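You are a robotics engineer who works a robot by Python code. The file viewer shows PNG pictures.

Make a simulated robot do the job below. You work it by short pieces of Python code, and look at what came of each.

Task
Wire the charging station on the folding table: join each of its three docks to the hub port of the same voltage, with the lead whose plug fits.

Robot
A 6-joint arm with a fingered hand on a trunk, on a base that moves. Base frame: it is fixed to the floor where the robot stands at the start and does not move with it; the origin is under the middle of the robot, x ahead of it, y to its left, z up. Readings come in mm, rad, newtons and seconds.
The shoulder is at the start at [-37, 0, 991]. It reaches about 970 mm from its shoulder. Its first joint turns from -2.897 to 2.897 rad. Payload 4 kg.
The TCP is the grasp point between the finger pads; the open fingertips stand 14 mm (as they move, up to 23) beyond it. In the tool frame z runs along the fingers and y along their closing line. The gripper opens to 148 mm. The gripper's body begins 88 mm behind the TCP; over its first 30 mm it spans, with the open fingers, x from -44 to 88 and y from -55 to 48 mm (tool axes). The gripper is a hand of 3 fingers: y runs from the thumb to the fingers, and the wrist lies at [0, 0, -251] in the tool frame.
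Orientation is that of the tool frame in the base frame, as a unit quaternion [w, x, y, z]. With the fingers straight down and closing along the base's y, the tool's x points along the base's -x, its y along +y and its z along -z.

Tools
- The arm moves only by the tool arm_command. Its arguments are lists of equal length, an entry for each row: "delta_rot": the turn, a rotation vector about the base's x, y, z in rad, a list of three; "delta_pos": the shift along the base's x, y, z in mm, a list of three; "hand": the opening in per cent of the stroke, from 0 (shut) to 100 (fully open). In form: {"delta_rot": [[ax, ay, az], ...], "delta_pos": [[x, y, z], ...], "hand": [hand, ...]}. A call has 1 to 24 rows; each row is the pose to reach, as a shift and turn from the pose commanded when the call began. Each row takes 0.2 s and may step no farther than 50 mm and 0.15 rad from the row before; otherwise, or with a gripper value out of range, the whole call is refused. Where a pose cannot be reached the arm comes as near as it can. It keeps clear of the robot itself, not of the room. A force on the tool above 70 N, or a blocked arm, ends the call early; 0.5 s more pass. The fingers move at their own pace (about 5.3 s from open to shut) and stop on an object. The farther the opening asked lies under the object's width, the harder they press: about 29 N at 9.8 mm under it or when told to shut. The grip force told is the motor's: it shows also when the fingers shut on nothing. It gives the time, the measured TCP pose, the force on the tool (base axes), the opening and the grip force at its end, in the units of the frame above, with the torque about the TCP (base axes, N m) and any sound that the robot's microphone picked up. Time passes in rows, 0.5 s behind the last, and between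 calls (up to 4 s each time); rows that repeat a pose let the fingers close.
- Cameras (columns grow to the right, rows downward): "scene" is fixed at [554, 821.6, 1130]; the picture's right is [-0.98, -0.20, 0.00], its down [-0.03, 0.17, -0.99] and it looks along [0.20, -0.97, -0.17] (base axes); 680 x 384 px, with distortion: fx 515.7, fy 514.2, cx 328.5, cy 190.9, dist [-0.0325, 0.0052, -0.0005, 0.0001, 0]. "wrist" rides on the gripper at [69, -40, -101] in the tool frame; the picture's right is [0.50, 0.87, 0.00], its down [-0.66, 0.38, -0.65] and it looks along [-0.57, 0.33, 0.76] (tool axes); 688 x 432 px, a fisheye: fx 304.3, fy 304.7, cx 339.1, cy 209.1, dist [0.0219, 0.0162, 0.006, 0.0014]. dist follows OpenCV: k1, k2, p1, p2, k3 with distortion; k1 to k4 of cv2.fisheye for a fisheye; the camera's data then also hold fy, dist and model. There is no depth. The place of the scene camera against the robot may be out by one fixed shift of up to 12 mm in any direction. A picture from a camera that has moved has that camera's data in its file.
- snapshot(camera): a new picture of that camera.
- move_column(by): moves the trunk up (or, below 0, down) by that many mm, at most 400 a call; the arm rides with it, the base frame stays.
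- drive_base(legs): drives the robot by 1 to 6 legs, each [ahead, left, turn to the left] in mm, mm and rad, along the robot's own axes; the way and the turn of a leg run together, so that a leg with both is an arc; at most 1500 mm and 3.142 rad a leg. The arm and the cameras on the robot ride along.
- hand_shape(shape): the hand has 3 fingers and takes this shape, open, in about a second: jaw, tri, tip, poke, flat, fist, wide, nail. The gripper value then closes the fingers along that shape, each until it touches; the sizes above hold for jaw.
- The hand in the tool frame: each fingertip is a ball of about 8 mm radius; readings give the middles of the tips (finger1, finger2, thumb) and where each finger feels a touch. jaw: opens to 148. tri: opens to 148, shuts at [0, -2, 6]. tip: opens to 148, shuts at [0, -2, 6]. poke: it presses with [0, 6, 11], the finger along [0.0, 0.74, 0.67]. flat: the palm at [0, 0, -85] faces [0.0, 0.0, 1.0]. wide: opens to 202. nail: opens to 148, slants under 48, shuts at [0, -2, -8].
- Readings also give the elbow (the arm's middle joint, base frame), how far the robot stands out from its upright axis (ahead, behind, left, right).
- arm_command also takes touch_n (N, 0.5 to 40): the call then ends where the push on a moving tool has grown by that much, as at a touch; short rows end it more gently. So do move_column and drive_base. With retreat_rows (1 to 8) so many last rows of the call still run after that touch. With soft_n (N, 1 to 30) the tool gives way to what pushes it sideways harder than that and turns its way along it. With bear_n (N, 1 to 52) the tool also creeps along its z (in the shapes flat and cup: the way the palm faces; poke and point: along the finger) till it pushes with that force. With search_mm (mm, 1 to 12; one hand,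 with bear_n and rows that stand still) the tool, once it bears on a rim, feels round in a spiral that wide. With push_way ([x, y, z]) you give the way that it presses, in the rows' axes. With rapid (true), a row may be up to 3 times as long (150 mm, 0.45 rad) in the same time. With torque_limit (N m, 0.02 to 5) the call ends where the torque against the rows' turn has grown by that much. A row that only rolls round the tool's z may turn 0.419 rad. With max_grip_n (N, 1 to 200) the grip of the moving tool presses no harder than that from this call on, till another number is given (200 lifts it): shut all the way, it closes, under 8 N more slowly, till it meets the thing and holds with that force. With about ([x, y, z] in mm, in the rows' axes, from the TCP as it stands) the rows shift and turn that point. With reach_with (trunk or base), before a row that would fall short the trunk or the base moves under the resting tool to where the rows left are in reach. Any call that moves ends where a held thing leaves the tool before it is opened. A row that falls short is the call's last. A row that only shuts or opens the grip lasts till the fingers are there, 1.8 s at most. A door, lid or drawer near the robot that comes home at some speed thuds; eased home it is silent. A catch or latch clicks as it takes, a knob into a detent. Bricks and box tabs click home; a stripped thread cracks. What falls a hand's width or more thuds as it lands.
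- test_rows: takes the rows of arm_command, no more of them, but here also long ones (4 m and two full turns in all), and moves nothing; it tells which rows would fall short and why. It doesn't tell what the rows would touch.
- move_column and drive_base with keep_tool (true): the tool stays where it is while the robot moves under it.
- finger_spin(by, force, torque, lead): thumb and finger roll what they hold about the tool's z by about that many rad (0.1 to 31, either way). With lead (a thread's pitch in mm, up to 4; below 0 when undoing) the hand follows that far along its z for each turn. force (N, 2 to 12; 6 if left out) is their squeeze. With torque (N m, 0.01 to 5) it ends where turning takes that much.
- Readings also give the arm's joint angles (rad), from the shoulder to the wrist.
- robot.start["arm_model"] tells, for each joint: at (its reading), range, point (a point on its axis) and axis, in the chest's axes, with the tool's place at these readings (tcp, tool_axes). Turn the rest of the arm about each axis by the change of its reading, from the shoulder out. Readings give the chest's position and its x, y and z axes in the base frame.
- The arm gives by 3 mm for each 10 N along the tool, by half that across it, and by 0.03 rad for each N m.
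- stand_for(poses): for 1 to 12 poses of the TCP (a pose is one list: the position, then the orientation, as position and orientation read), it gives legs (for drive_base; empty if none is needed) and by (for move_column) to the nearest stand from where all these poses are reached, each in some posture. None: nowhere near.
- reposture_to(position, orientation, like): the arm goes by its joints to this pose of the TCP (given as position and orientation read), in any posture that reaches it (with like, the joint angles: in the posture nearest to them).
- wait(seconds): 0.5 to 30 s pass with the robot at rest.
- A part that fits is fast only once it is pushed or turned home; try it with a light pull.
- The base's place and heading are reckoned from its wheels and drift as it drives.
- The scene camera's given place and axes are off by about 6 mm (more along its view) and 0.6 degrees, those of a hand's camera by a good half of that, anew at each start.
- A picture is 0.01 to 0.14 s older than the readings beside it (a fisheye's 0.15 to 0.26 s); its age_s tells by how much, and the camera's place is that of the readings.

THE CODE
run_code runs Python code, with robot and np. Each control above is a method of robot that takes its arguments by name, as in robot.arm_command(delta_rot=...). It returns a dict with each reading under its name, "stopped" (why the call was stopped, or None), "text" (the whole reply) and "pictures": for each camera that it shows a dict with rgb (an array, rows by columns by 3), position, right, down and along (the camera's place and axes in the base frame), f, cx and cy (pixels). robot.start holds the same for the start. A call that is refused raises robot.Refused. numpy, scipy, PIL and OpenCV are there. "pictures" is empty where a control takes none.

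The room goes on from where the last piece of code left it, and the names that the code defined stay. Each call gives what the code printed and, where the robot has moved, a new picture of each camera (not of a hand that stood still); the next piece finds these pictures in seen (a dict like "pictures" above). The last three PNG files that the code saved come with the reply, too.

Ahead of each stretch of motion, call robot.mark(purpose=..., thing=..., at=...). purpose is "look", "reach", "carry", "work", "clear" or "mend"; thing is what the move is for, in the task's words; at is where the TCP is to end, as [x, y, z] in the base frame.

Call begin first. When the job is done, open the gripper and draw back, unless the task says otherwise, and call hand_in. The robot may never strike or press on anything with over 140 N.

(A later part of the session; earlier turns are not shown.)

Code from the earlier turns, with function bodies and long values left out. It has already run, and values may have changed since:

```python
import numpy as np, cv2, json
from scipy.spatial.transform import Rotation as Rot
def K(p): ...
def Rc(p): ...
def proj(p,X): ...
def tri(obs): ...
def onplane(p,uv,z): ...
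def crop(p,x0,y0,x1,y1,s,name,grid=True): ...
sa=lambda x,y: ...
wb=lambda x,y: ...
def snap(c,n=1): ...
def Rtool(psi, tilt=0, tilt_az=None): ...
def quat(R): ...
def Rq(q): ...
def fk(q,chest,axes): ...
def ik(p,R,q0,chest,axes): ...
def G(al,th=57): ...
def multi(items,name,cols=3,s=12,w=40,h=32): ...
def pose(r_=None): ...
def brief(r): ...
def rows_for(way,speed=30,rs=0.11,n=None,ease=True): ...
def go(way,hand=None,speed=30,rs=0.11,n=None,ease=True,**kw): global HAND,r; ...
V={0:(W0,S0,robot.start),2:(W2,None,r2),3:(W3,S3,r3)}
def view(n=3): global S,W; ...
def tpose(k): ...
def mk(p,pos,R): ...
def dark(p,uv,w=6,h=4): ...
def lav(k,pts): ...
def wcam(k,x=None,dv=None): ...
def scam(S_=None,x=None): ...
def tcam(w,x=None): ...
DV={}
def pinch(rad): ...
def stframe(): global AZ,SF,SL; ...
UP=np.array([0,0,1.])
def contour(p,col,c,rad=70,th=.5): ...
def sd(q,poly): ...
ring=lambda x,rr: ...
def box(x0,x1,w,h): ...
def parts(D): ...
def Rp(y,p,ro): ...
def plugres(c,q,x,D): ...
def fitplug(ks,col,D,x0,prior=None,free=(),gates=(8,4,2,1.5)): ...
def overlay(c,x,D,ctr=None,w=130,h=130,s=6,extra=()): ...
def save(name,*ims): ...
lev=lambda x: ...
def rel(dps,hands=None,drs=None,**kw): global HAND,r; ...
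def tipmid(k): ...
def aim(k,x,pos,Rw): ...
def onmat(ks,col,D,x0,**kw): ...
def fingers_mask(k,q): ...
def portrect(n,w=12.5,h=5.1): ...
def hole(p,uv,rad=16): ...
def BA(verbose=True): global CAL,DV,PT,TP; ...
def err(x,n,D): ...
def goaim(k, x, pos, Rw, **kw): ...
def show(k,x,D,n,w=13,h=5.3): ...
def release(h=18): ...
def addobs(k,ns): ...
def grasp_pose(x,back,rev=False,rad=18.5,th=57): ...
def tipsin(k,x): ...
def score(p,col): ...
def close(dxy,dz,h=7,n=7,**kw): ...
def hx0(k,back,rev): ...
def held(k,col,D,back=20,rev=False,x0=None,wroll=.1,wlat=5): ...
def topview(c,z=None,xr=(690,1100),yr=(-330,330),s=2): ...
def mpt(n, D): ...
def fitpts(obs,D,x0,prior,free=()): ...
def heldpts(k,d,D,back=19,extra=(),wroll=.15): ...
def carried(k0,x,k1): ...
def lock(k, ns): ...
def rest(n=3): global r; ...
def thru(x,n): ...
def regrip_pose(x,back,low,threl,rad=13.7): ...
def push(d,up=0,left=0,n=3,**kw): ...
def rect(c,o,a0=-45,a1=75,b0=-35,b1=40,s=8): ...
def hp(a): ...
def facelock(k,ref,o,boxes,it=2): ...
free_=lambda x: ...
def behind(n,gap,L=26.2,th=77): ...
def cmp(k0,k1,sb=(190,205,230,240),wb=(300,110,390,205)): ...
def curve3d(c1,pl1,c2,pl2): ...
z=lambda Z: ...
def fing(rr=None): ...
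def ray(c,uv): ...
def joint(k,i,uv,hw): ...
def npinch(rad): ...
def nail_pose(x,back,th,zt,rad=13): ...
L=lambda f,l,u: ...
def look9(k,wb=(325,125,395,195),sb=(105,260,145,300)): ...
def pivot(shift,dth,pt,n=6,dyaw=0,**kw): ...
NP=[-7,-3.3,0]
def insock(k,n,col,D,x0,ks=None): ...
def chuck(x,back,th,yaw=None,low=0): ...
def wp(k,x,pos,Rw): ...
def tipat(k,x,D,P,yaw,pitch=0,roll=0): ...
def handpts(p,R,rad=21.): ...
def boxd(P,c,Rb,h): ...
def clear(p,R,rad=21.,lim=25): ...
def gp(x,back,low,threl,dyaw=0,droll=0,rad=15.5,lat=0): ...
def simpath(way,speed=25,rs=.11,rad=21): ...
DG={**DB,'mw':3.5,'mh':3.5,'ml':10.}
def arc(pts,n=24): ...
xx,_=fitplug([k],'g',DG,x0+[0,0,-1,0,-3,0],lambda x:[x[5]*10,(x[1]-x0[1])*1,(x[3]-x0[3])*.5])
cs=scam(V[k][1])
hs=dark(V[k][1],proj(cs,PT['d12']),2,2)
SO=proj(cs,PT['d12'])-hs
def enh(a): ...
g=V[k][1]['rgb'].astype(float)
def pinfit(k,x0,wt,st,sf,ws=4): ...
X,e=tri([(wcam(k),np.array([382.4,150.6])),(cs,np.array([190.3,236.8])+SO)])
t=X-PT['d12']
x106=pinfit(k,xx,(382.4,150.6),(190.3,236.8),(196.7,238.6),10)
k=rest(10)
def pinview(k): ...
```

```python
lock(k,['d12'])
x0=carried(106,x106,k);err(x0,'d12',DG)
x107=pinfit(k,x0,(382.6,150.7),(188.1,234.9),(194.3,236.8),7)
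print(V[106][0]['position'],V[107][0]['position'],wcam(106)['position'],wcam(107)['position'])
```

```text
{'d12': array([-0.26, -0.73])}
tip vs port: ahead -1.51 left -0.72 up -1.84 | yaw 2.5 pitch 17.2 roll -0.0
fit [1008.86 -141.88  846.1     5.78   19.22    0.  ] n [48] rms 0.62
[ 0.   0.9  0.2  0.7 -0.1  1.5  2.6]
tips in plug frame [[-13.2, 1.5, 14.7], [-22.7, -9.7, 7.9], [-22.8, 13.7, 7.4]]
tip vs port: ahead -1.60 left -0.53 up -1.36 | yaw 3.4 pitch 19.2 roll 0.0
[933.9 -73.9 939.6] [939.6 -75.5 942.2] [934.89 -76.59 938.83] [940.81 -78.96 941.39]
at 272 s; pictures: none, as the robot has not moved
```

```python
robot.mark(purpose='work',thing="green lead's barrel plug, into the 12V dock",at=(PT['d12']+L(-16,0,4)).tolist())
rel([L(.7,.2,.9),L(1.5,.3,1.4),L(2.7,.4,1.9),L(3.9,.5,2.3),L(3.9,.5,2.3),L(3.9,.5,2.3)],touch_n=2.5)
k=view(10);fing()
pinview(k)
```

```text
time: 273.6 | position: [999.1, -139.5, 848.5] | orientation: [0.087, 0.871, 0.279, 0.395] | wrist_force: [-0.7, 0.5, -0.3] | mean force: [-0.29, 0.06, 0.08] | torque: [0.02, -0.01, -0.02] | grip_width: 6.1 | gripper_force: 2.9 | fingertips: [[4.4, 3.8, -8.9], [-11.2, 7.7, -7.4], [0.1, -12.7, -7.2]] | touch: [-, [-8.8, 0.8, 0.2], [-4.8, -7.0, 0.2]] | joint angles: [0.375, 0.639, 0.0, 1.981, -0.745, -0.555, 1.445] | joints allow a turn about the tool's z of: [1.571, -4.363]
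view 108
w 6.1 F 2.9 rad [ 5.7 13.5 12.7] tz [-8.9 -7.4 -7.2] Z [858.7 849.2 848.7] touch [None, [4.7, 7.2, -6.1], [4.6, -7.4, -6.0]]
[185 186 187 188 189 190 191 192 193 194 195 196 197 198 199 200 201 202]
[[146 142 119 104 108 109 113 122 119  49  36  53  70  80  88  93  98 109]
 [141 137 117 101 101 103 109 123 140  85  35  44  61  73  81  88  94  99]
 [137 135 117 100 100 102 105 115 134 125  54  34  48  64  74  82  86  84]
 [138 137 120 102 100 100 102 112 131 139 106  35  37  51  65  72  69  67]
 [139 134 101  91 103 103 103 111 117 128 140  69  36  39  42  47  46  44]
 [138 131  74  51  74  89 101 103  60  36  59  66  35  34  34  77 110 117]
 [136 132  87  67  72  81  70  53  43  45  47  47  32  61  99 113 123 135]
 [133 134 112  96  93  87  82  59  40  39  44  49  54  78  94 101 111 121]
 [134 134 112  93  94  95  93  58  34  36  38  42  55  76  85  92 103 124]
 [132 132 109  91  90  91  94  67  40  32  31  35  50  68  74  74 116 122]
 [126 125 109  92  88  92  97  91  90  75  66  36  46  56  62  98  97  72]
 [122 120 108  93  89  92  94  77  77  88 137 138 104  50  74 123  47  61]
 [123 122 112  98  94  90  81  68  69  81 132 141 128  64 102 126  53 114]
 [131 130 121 103  79  68  79  62  73  88 123 138 110  44 107 139 135 112]]
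[[ 4  6  4  4  4  4  5  5  4  4  4  3  4  4  4  4  4  3]
 [ 7  6  6  5  6  6  4  6  5  5  4  4  2  3  4  4  4  4]
 [ 7  7  7  6  6  6  6  6  6  5  4  3  3  2  3  2  4  3]
 [ 8  8  6  6  6  6  6  6  8  8  6  4  2  2  3  3  2  3]
 [ 8  8  6  6  5  6  6  8 10 10  8  6  3  2  2  3  2  4]
 [ 8  7  6  4  4  5  8 12 15 18 14 11  7  4  4  2  2  4]
 [ 8  8  6  6  6  6 10 16 22 26 24 20 12  6  4  4  4  5]
 [ 8  8  6  6  6  7 12 20 27 31 30 26 18 10  6  4  5  6]
 [ 8  8  6  6  6  8 11 18 26 30 30 26 18 10  6  6  7  9]
 [ 8  8  7  6  6  7 10 16 22 25 25 22 16  9  6  6  9 10]
 [ 8  8  6  6  6  6  7 10 14 16 18 16 12  8  8  8 10 11]
 [ 8  7  7  6  5  4  4  6  8 10 11 10  8  7  8 10 10 10]
 [ 8  8  6  6  5  4  4  4  5  6  6  6  5  6 10 12 11 11]
 [ 8  8  7  6  4  4  4  4  4  6  6  5  3  5  8 13 12 10]]
at 274 s; pictures: scene, wrist, b.png
```

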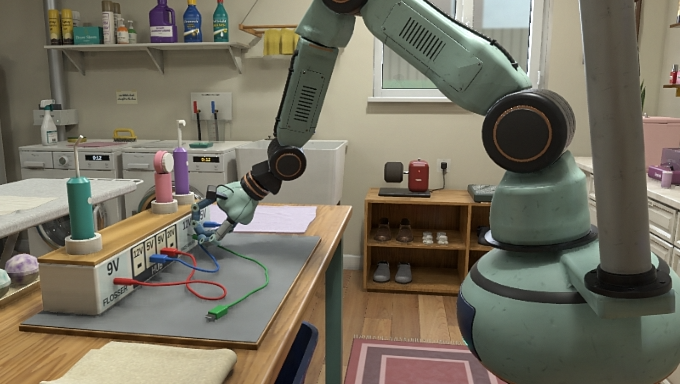

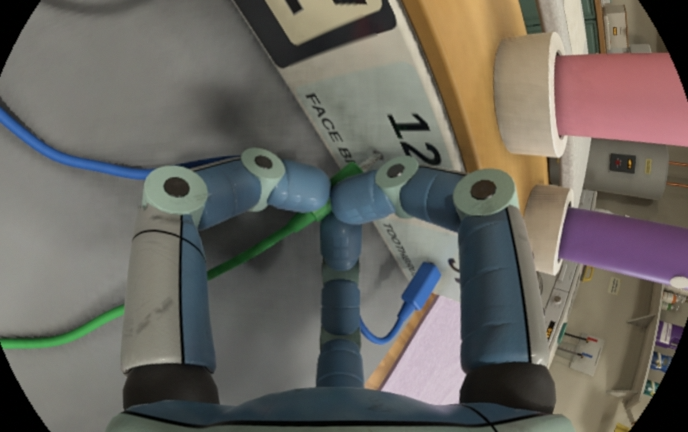

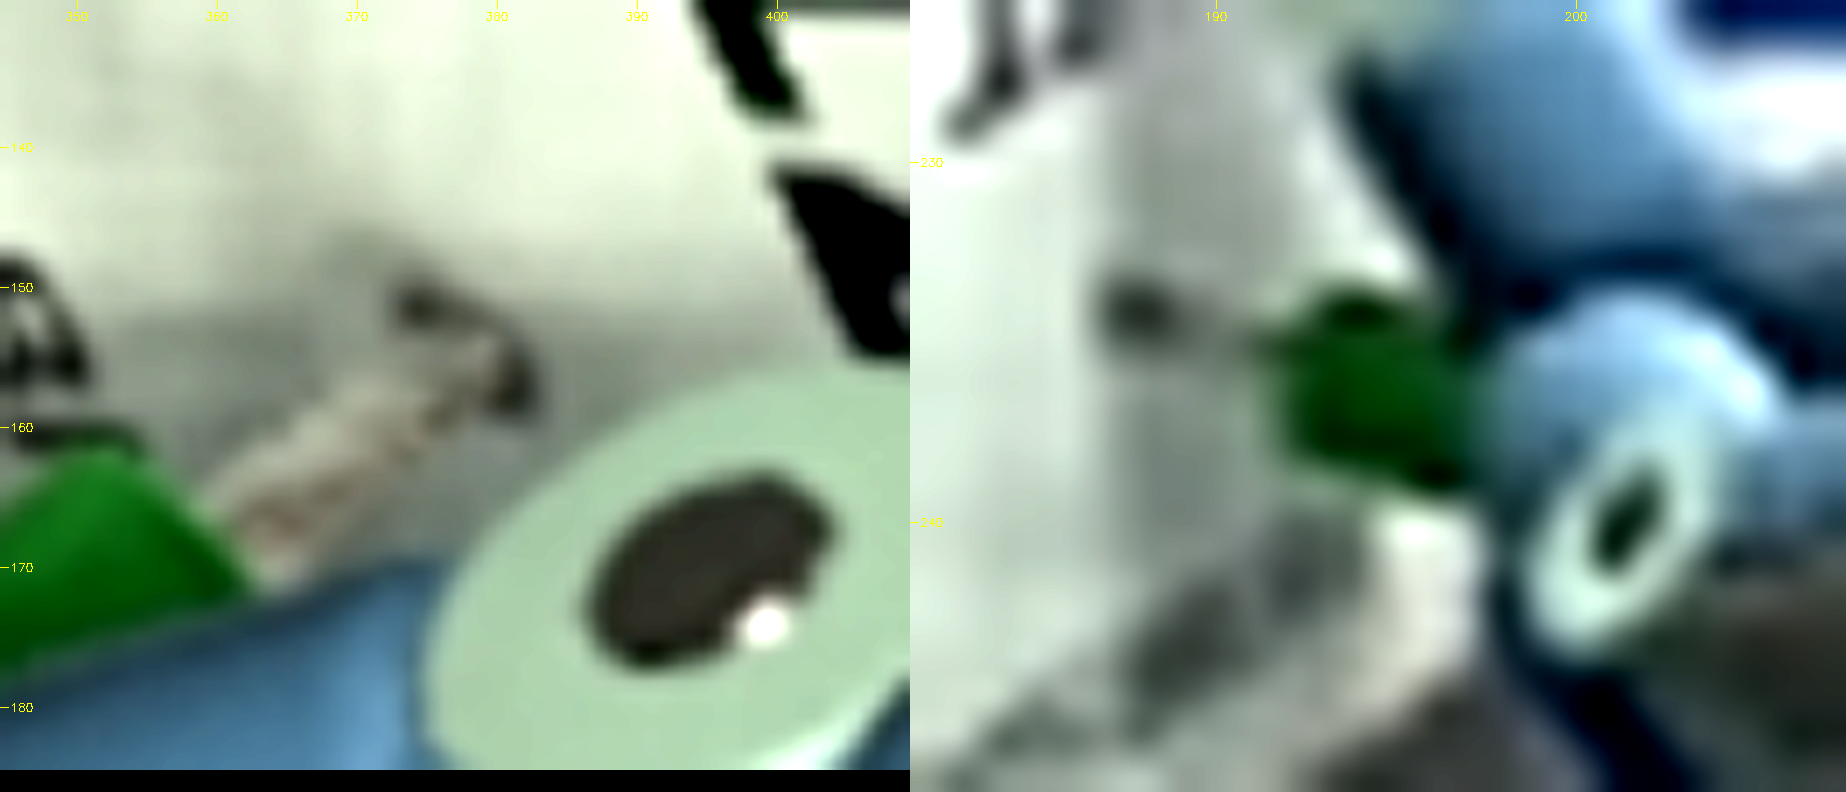

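```python
x0=carried(107,x107,108);DV[108]=DV[107].copy();x0=carried(107,x107,108);err(x0,'d12',DG)
rel([L(1.0,0,1.6),L(2.0,.1,3.3),L(3.0,.2,5),L(4.2,.2,6.6),L(4.2,.2,6.6),L(4.2,.2,6.6)],touch_n=2.5)
k=view(10);fing()
BX=[(-5,14,17,31),(25,40,-33,-22),(55,70,-14,-4)]
DV[k]=DV[107].copy();facelock(k,107,PT['d12'],BX)
x109=insock(k,'d12','g',DG,np.r_[PT['d12']+L(-8,0,-1),AZ,7,0])
show(k,x109,DG,'d12',4.4)
save('b.png',enh(crop(V[k][0],345,130,410,185,14,'/tmp/t.jpg')),enh(crop(V[k][1],182,222,208,244,36,'/tmp/t.jpg')))
```

```text
tip vs port: ahead 3.94 left 0.58 up 1.75 | yaw 3.4 pitch 19.1 roll 0.1
time: 275.0 | position: [1001.1, -139.6, 855.4] | orientation: [0.087, 0.871, 0.279, 0.395] | wrist_force: [-1.0, -1.0, -0.2] | mean force: [-1.92, 0.09, -0.29] | torque: [-0.01, 0.02, -0.01] | grip_width: 6.2 | gripper_force: 3.4 | fingertips: [[4.4, 3.8, -8.9], [-11.2, 7.7, -7.4], [0.1, -12.7, -7.2]] | touch: [-, [-8.7, 1.1, -0.2], [-5.4, -7.6, -0.4]] | joint angles: [0.372, 0.625, 0.0, 1.976, -0.763, -0.541, 1.468] | joints allow a turn about the tool's z of: [1.571, -4.363]
view 109
w 6.2 F 3.4 rad [ 5.7 13.5 12.7] tz [-8.9 -7.4 -7.2] Z [865.6 856.1 855.6] touch [None, [4.5, 7.0, -5.7], [3.6, -7.2, -6.2]]
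109 dv [-0.12 -0.37 -0.45] match [0.65, 0.96, 1.0] res [-0. -0.  0.  0.]
fit [1013.96 -140.57  850.96    3.36    6.92    0.  ] n [46] rms 0.42
tips in plug frame [[-13.4, 1.2, 16.3], [-20.7, -10.2, 7.5], [-21.7, 13.1, 7.2]]
tip vs port: ahead 4.25 left 0.02 up 0.57 | yaw 1.0 pitch 6.9 roll 0.0
at 275 s; pictures: scene, wrist, a.png, b.png
```

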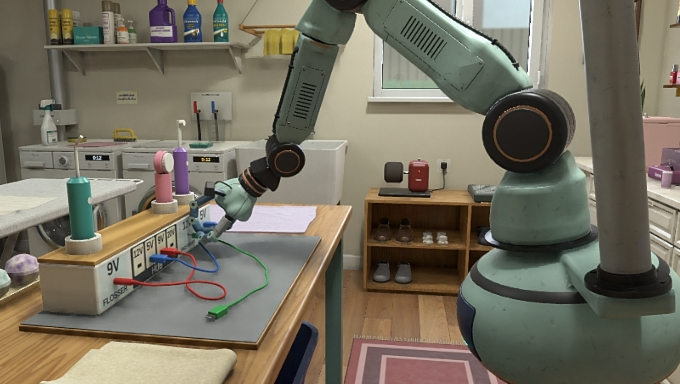

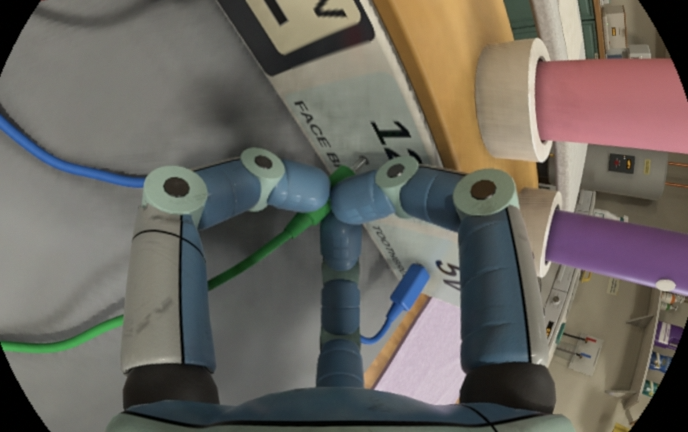

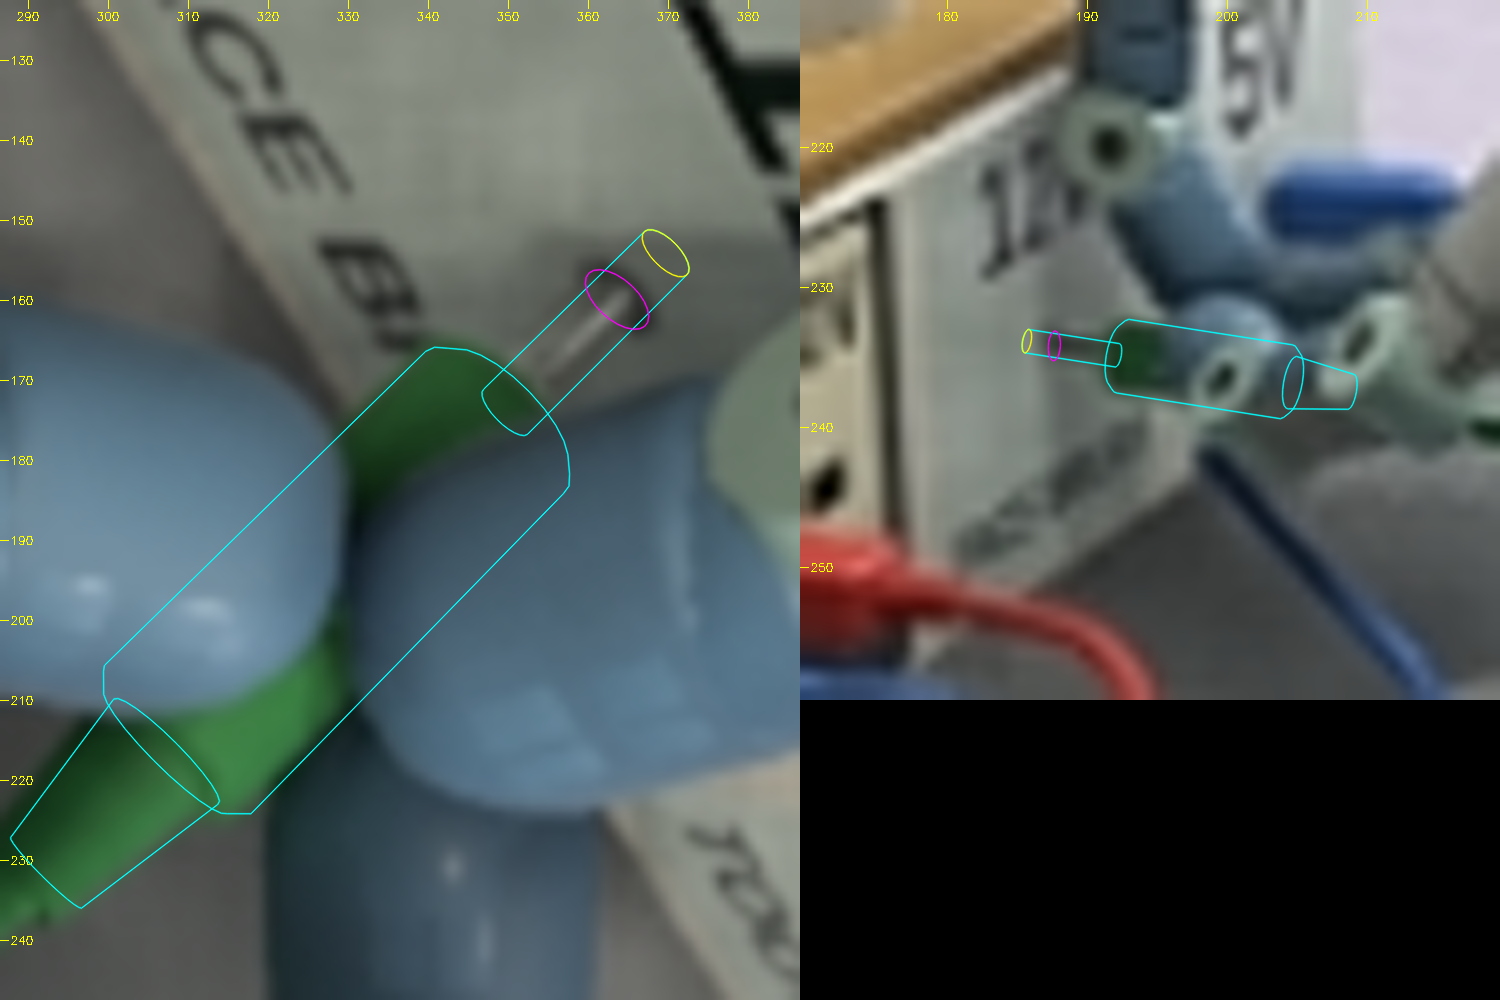

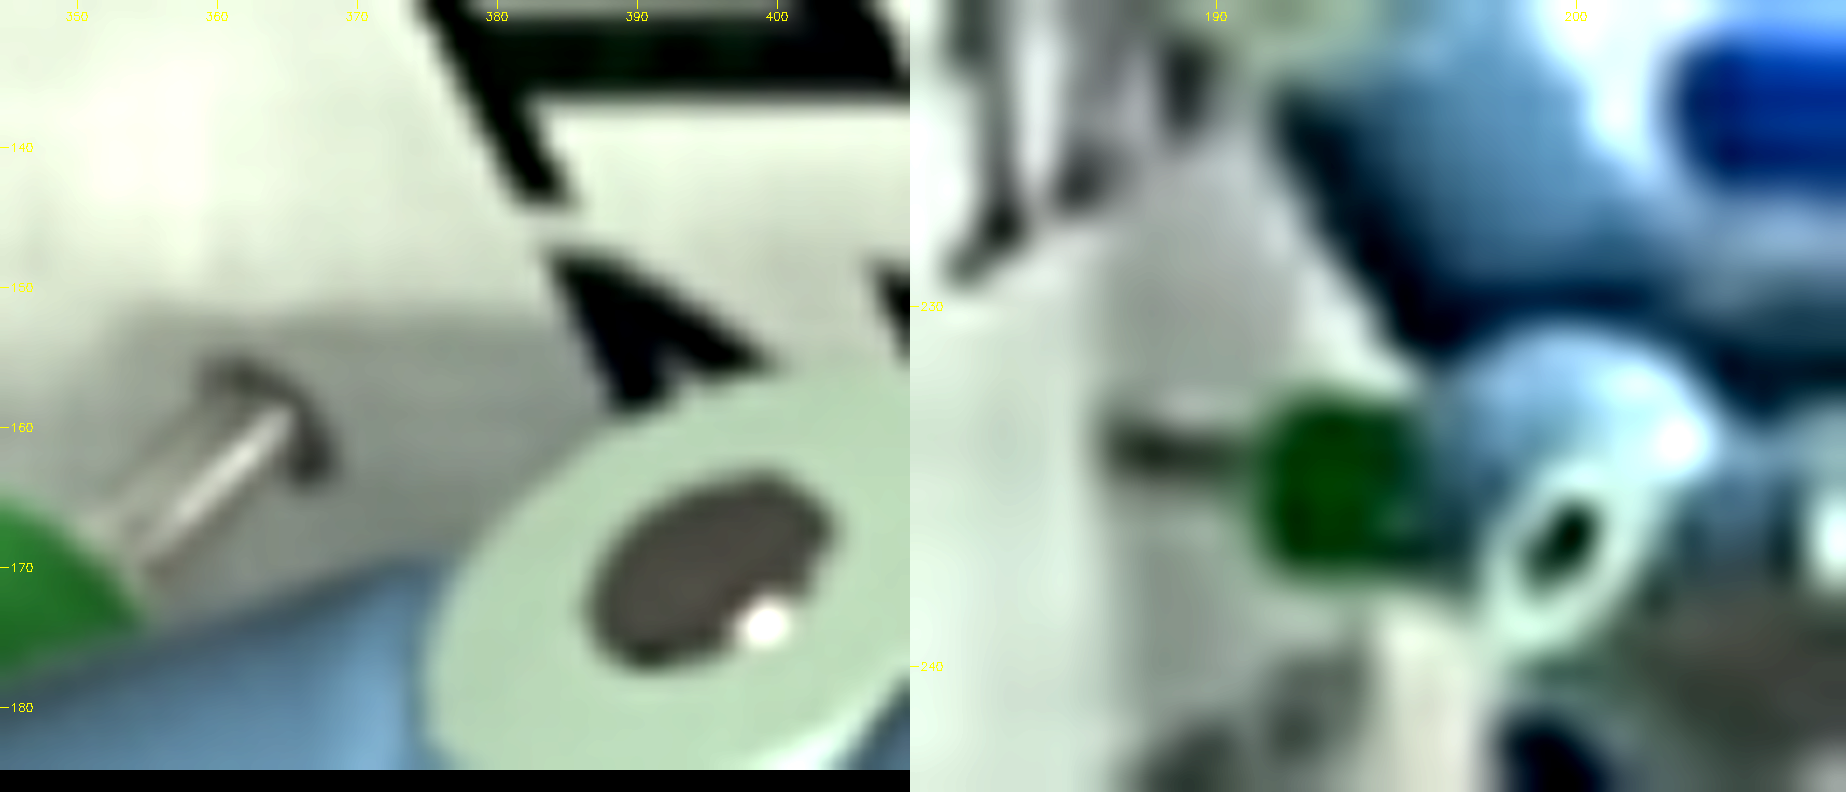

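```python
rel([L(.3,0,1.0),L(.7,0,2.0),L(1.4,0,2.6),L(1.4,0,2.6),L(1.4,0,2.6)])
def st(x0):
    global k
    k=view(6);fing()
    DV[k]=DV[k-1].copy();facelock(k,107,PT['d12'],BX)
    x=insock(k,'d12','g',DG,x0);show(k,x,DG,'d12',4.4);return x
x110=st(x109+[1,0,.7,0,-4,0])
```

```text
time: 276.1 | position: [1002.7, -138.0, 858.9] | orientation: [0.087, 0.871, 0.279, 0.395] | wrist_force: [-2.4, -0.3, 0.1] | mean force: [-2.28, 0.21, -0.32] | torque: [-0.02, -0.01, 0.03] | grip_width: 6.2 | gripper_force: 3.1 | fingertips: [[4.4, 3.8, -8.9], [-11.2, 7.7, -7.4], [0.1, -12.7, -7.2]] | touch: [-, [-8.9, 0.9, 0.5], [-5.2, -7.9, -0.8]] | joint angles: [0.372, 0.62, 0.0, 1.972, -0.771, -0.534, 1.48] | joints allow a turn about the tool's z of: [1.571, -4.363]
view 110
w 6.2 F 3.1 rad [ 5.7 13.5 12.7] tz [-8.9 -7.4 -7.2] Z [869.1 859.6 859.1] touch [None, [4.9, 7.0, -6.4], [3.3, -6.8, -5.9]]
110 dv [-0.69 -1.28 -0.68] match [0.6, 0.93, 1.0] res [-0.1 -0.   0.1  0. ]
fit [1014.03 -140.73  852.3     2.66   -0.32   -0.  ] n [56] rms 0.47
tips in plug frame [[-14.1, 0.5, 16.2], [-20.1, -11.0, 6.6], [-21.4, 12.2, 6.1]]
tip vs port: ahead 4.41 left -0.31 up 0.15 | yaw 0.3 pitch -0.3 roll -0.0
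at 276 s; pictures: scene, wrist, a.png
```

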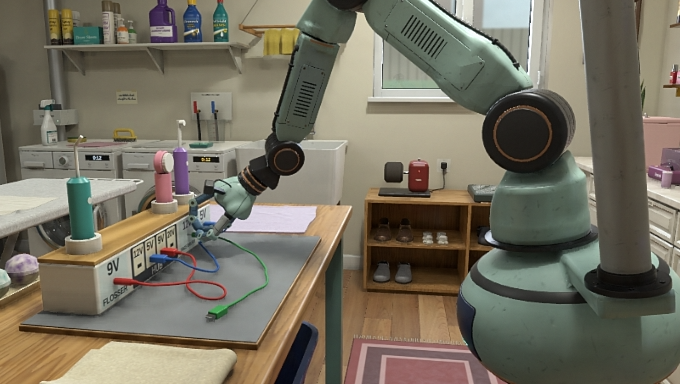

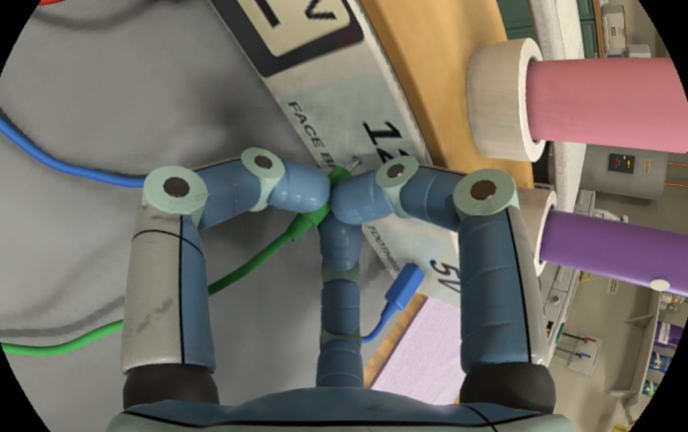

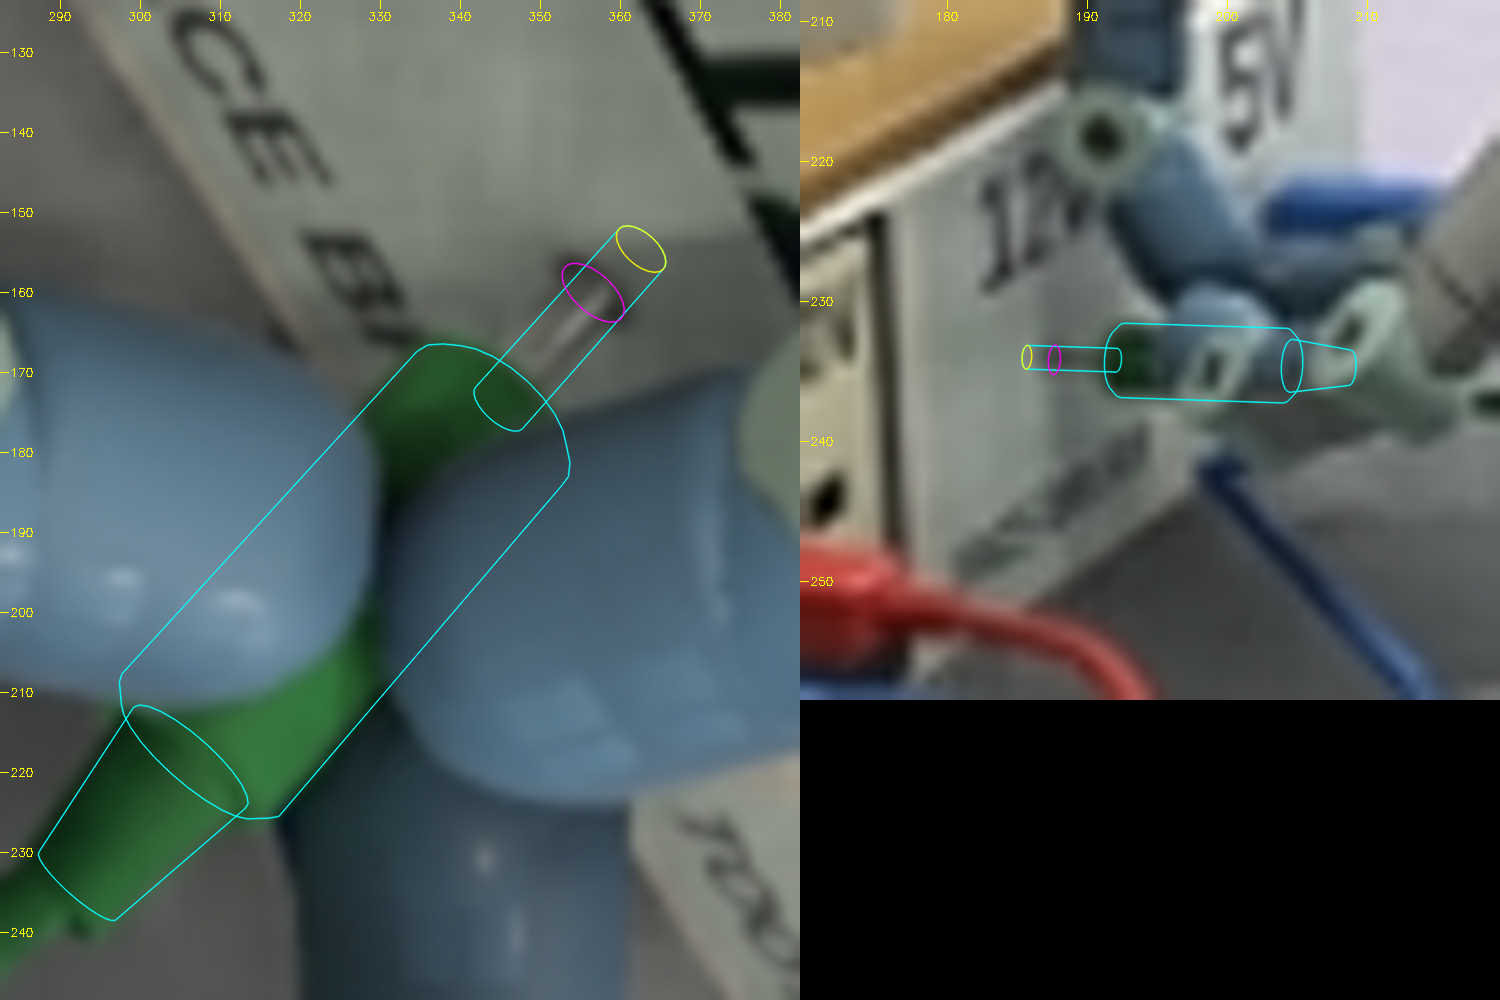

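```python
rel([L(0,0,-.8),L(0,0,-1.5)]+[L(0,0,-1.5)]*3,max_grip_n=11)
x111=st(x110+[0,0,-.4,0,2,0])
```

```text
time: 277.2 | position: [1001.0, -138.6, 857.0] | orientation: [0.087, 0.871, 0.279, 0.395] | wrist_force: [-1.8, -0.7, 0.2] | mean force: [-1.01, -0.35, 0.18] | torque: [-0.01, 0.01, -0.02] | grip_width: 5.2 | gripper_force: 4.6 | fingertips: [[3.8, 2.0, -10.4], [-8.8, 7.8, -7.9], [0.1, -12.7, -7.2]] | touch: [-, [-7.4, 1.7, -0.9], [-5.0, -7.7, 0.4]] | joint angles: [0.372, 0.623, 0.0, 1.972, -0.766, -0.538, 1.473] | joints allow a turn about the tool's z of: [1.571, -4.363]
view 111
w 5.2 F 4.6 rad [ 4.3 11.5 12.7] tz [-10.4  -7.9  -7.2] Z [867.2 859.6 857.2] touch [None, [3.9, 6.0, -6.1], [4.3, -6.9, -6.5]]
111 dv [ 0.8  -0.98  0.01] match [0.63, 0.96, 1.0] res [-0.1 -0.1  0.1  0.1]
fit [1013.88 -140.5   852.12    1.62    0.89   -0.  ] n [52] rms 0.46
tips in plug frame [[-16.2, 1.6, 15.1], [-19.1, -10.0, 7.6], [-21.8, 12.1, 5.2]]
tip vs port: ahead 4.27 left -0.32 up 0.26 | yaw -0.8 pitch 0.9 roll -0.0
at 277 s; pictures: scene, wrist, a.png
```

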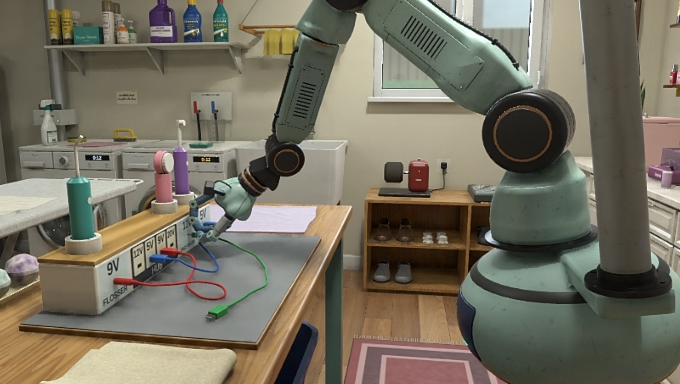

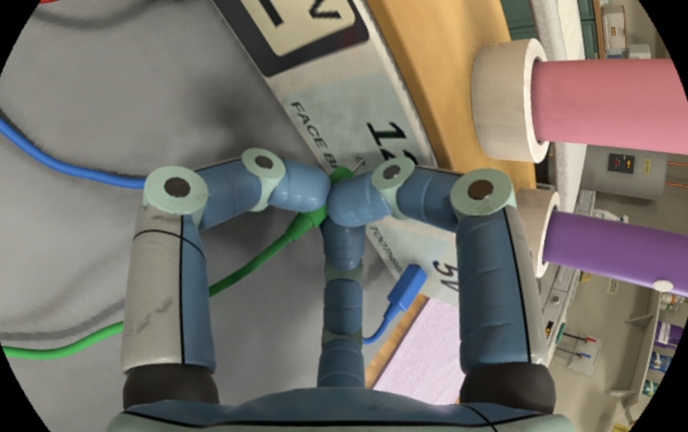

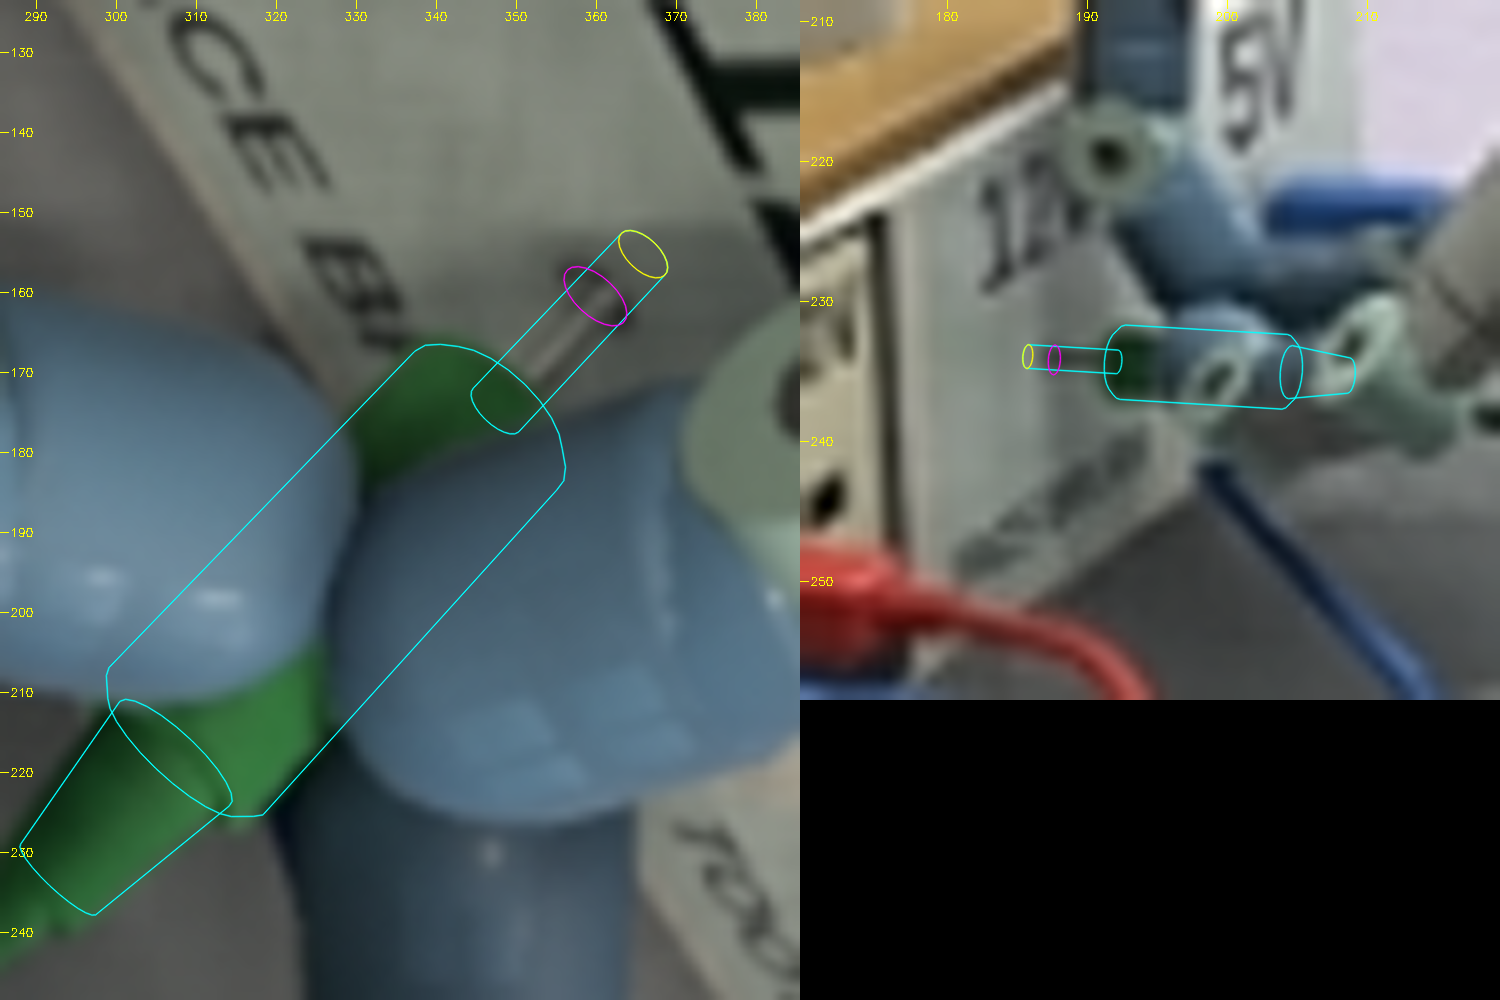

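```python
rel([L(1.8,0,0),L(3.5,0,0),L(3.5,0,0),L(3.5,0,0)])
x112=st(x111+[1,0,0,0,0,0])
```

```text
time: 278.4 | position: [1005.4, -139.1, 856.4] | orientation: [0.087, 0.871, 0.279, 0.395] | wrist_force: [-2.5, -1.1, -0.7] | mean force: [-2.2, -0.59, -0.01] | torque: [-0.01, -0.01, -0.01] | grip_width: 4.2 | gripper_force: 10.8 | fingertips: [[2.7, 1.2, -11.6], [-10.2, 7.7, -7.8], [0.1, -12.7, -7.2]] | touch: [-, [-8.9, 1.4, -1.2], [-3.5, -8.7, -0.8]] | joint angles: [0.37, 0.63, 0.0, 1.958, -0.773, -0.531, 1.482] | joints allow a turn about the tool's z of: [1.571, -4.363]
view 112
w 4.2 F 10.8 rad [ 2.9 12.7 12.7] tz [-11.6  -7.8  -7.2] Z [866.4 858.  856.6] touch [None, [3.5, 6.1, -6.0], [4.0, -5.3, -5.1]]
112 dv [-0.09 -0.54 -0.48] match [0.5, 0.94, 1.0] res [-0.1 -0.   0.1  0. ]
fit [1013.75 -140.32  851.66    1.74    2.86    0.  ] n [38] rms 0.38
tips in plug frame [[-13.7, 0.7, 14.9], [-15.8, -11.6, 6.6], [-17.7, 11.2, 5.3]]
tip vs port: ahead 4.13 left -0.11 up 0.29 | yaw -0.7 pitch 2.9 roll 0.0
at 278 s; pictures: scene, wrist, a.png
```

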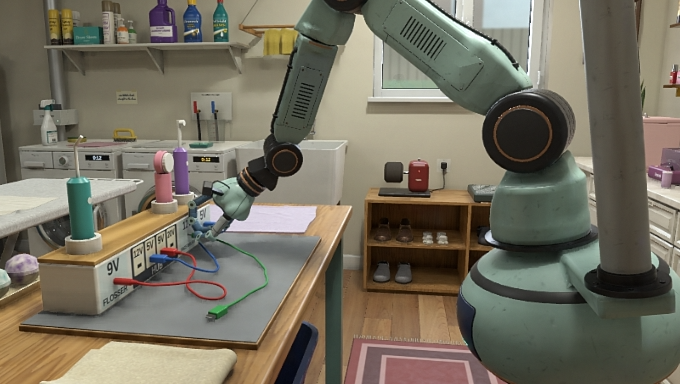

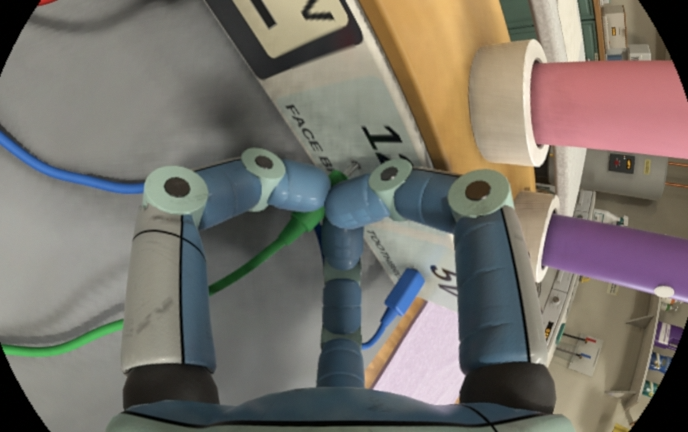

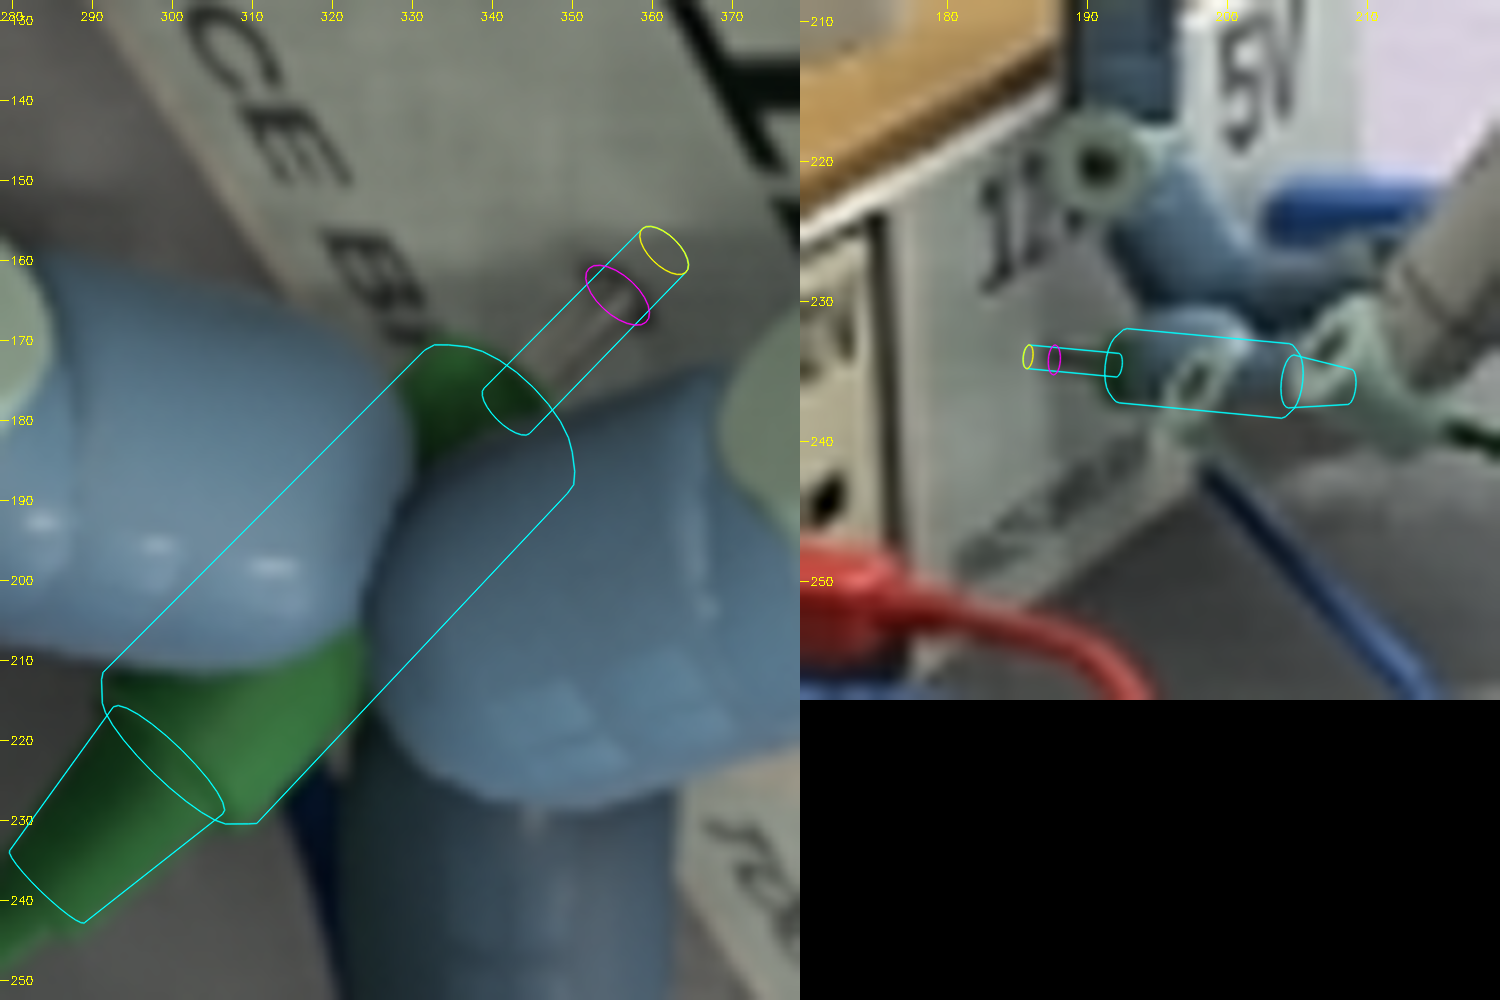

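```python
robot.mark(purpose='carry',thing="green lead's barrel plug, propped in the 12V dock's mouth for a regrip",at=(pose()[0]+L(1,0,-7)).tolist())
pivot(L(.8,0,-5.6),4,NP,4,max_grip_n=7)
rel([L(0,0,0)]*3)
x113=st(np.r_[PT['d12']+L(-9.4,0,-2.9),AZ,17,0])
```

```text
time: 279.7 | position: [1006.7, -139.9, 853.5] | orientation: [0.098, 0.856, 0.274, 0.428] | wrist_force: [-3.9, -0.6, 2.0] | torque: [0.04, 0.03, -0.1] | grip_width: 4.4 | gripper_force: 6.6 | fingertips: [[2.7, 1.2, -11.6], [-9.6, 9.1, -8.3], [0.0, -12.1, -6.7]] | touch: [-, [-7.6, 2.1, -1.3], [-3.9, -6.6, -0.8]] | joint angles: [0.377, 0.66, 0.0, 1.986, -0.67, -0.641, 1.368] | joints allow a turn about the tool's z of: [1.571, -4.363]
time: 280.4 | position: [1006.8, -139.7, 852.6] | orientation: [0.098, 0.856, 0.274, 0.428] | wrist_force: [-3.9, -1.3, 0.7] | mean force: [-3.99, -0.67, 1.19] | torque: [0.04, 0.01, -0.02] | grip_width: 4.1 | gripper_force: 6.9 | fingertips: [[2.7, 1.2, -11.6], [-9.6, 9.1, -8.3], [-0.5, -12.8, -7.1]] | touch: [-, [-6.7, 3.3, -1.4], [-3.7, -7.0, -0.9]] | joint angles: [0.377, 0.66, 0.0, 1.983, -0.672, -0.639, 1.37] | joints allow a turn about the tool's z of: [1.571, -4.363]
view 113
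w 4.1 F 6.9 rad [ 2.9 12.9 12.8] tz [-11.6  -8.3  -7.1] Z [862.  854.8 851.5] touch [None, [5.2, 6.5, -4.6], [5.0, -6.6, -3.7]]
113 dv [-0.26 -0.14 -0.47] match [0.72, 0.97, 1.0] res [-0. -0.  0.  0.]
fit [1014.5  -140.79  849.77    4.67   14.54    0.  ] n [43] rms 0.39
tips in plug frame [[-11.5, 1.7, 14.6], [-14.6, -11.3, 8.0], [-16.6, 12.1, 5.1]]
tip vs port: ahead 4.42 left 0.08 up 1.22 | yaw 2.3 pitch 14.5 roll 0.0
at 280 s; pictures: scene, wrist, a.png
```

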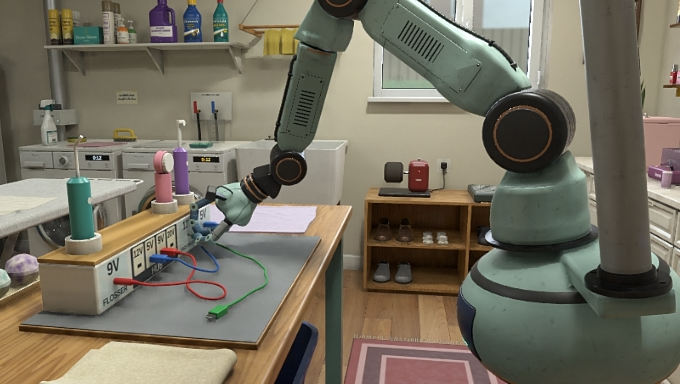

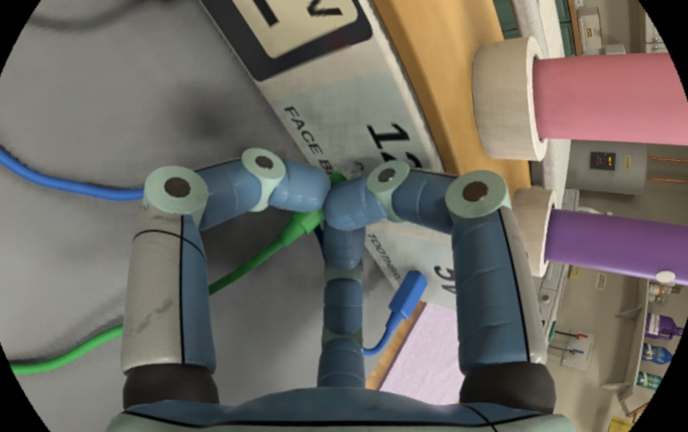

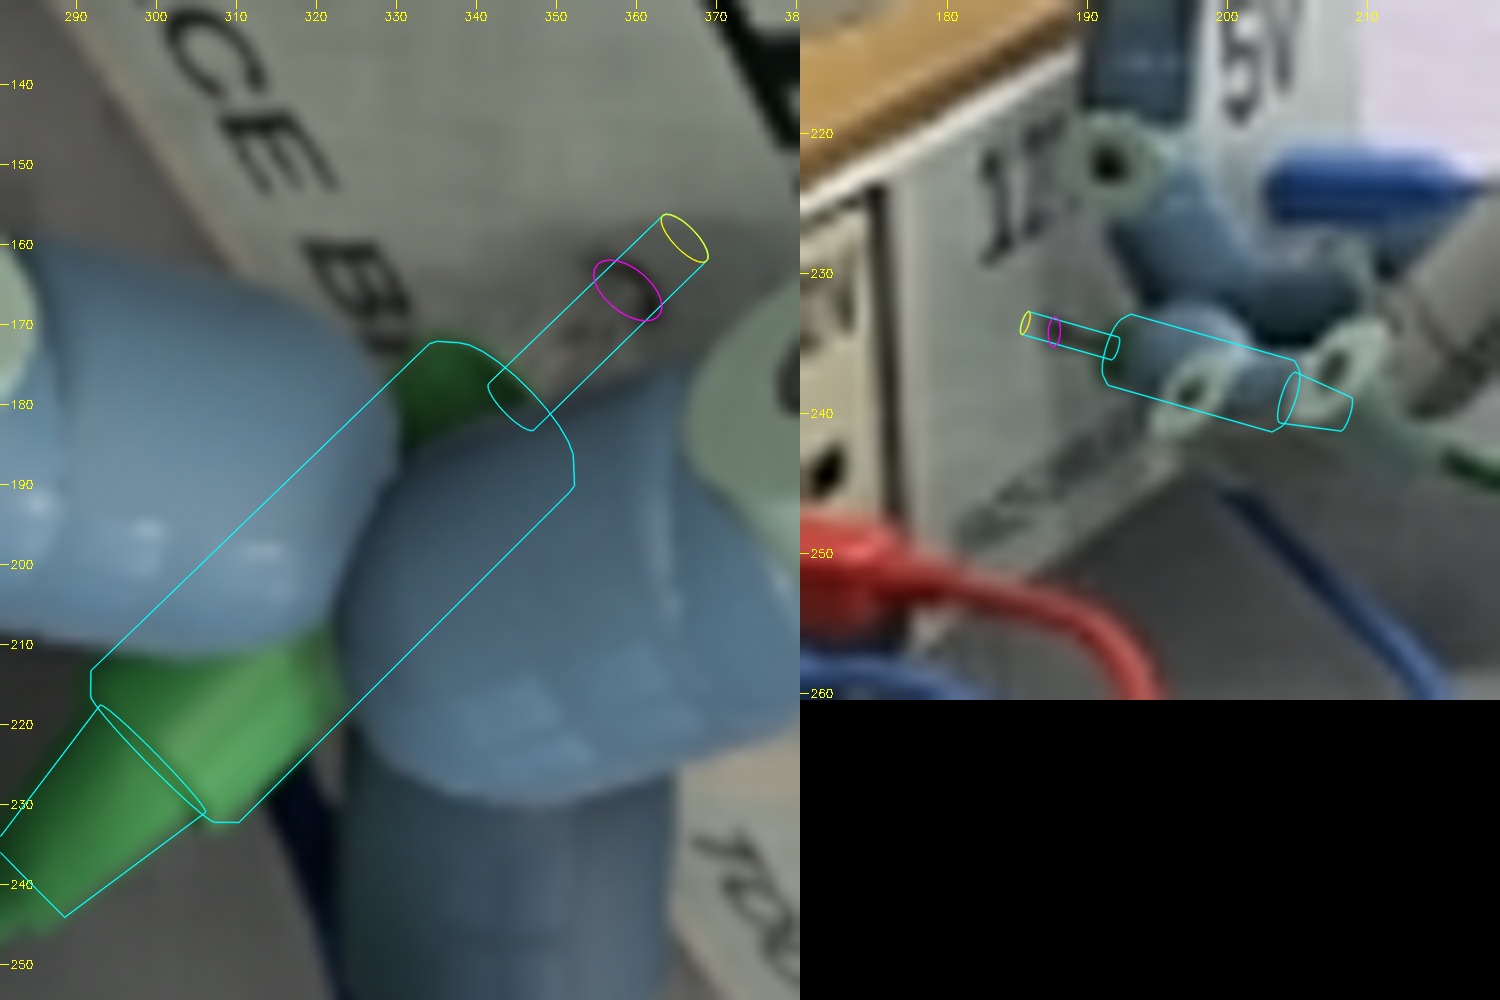

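```python
robot.mark(purpose='clear',thing="green lead's barrel plug, propped in the 12V dock's mouth",at=(pose()[0]+L(-60,0,35)).tolist())
def pivrows(shift,dth,pt,n):
    p,R=pose();a=R@np.array(pt,float);dps=[];drs=[]
    for i in range(1,n+1):
        dr=-SL*np.radians(dth)*i/n;dps.append(shift*i/n+a-Rot.from_rotvec(dr).apply(a));drs.append(dr)
    return dps,drs
dps,drs=pivrows(L(.7,0,1.5),13,[-6,-3,-1],6)
rel(dps+[dps[-1]]*2,None,drs+[drs[-1]]*2)
x114=st(x113)
```

```text
time: 282.1 | position: [1005.6, -139.1, 853.6] | orientation: [0.124, 0.802, 0.261, 0.524] | wrist_force: [-3.3, -0.4, 1.0] | mean force: [-2.27, -1.23, 0.91] | torque: [0.01, 0.05, -0.02] | grip_width: 3.9 | gripper_force: 7.3 | fingertips: [[2.7, 1.2, -11.6], [-8.8, 9.3, -7.6], [0.5, -12.2, -6.7]] | touch: [[-2.4, -0.8, -7.3], [-5.6, 2.9, -1.1], [-4.1, -8.0, -2.1]] | joint angles: [0.396, 0.754, 0.0, 2.039, -0.532, -0.99, 1.194] | joints allow a turn about the tool's z of: [1.745, -4.189]
view 114
w 3.9 F 7.3 rad [ 2.9 12.3 12.2] tz [-11.6  -7.6  -6.7] Z [861.1 854.4 851.1] touch [[1.6, -0.9, -6.7], [5.6, 7.1, -3.3], [3.4, -6.0, -3.5]]
114 dv [ 0.19 -0.72  0.05] match [0.85, 0.97, 1.0] res [ 0.   0.  -0.1 -0.1  0.1  0.1]
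fit [1015.1  -140.67  849.65    7.41   15.53   -0.  ] n [42] rms 0.57
tips in plug frame [[-13.6, 2.7, 15.4], [-14.7, -10.2, 8.7], [-15.1, 13.0, 5.3]]
tip vs port: ahead 4.93 left 0.82 up 1.32 | yaw 5.0 pitch 15.5 roll -0.0
at 282 s; pictures: scene, wrist, a.png
```

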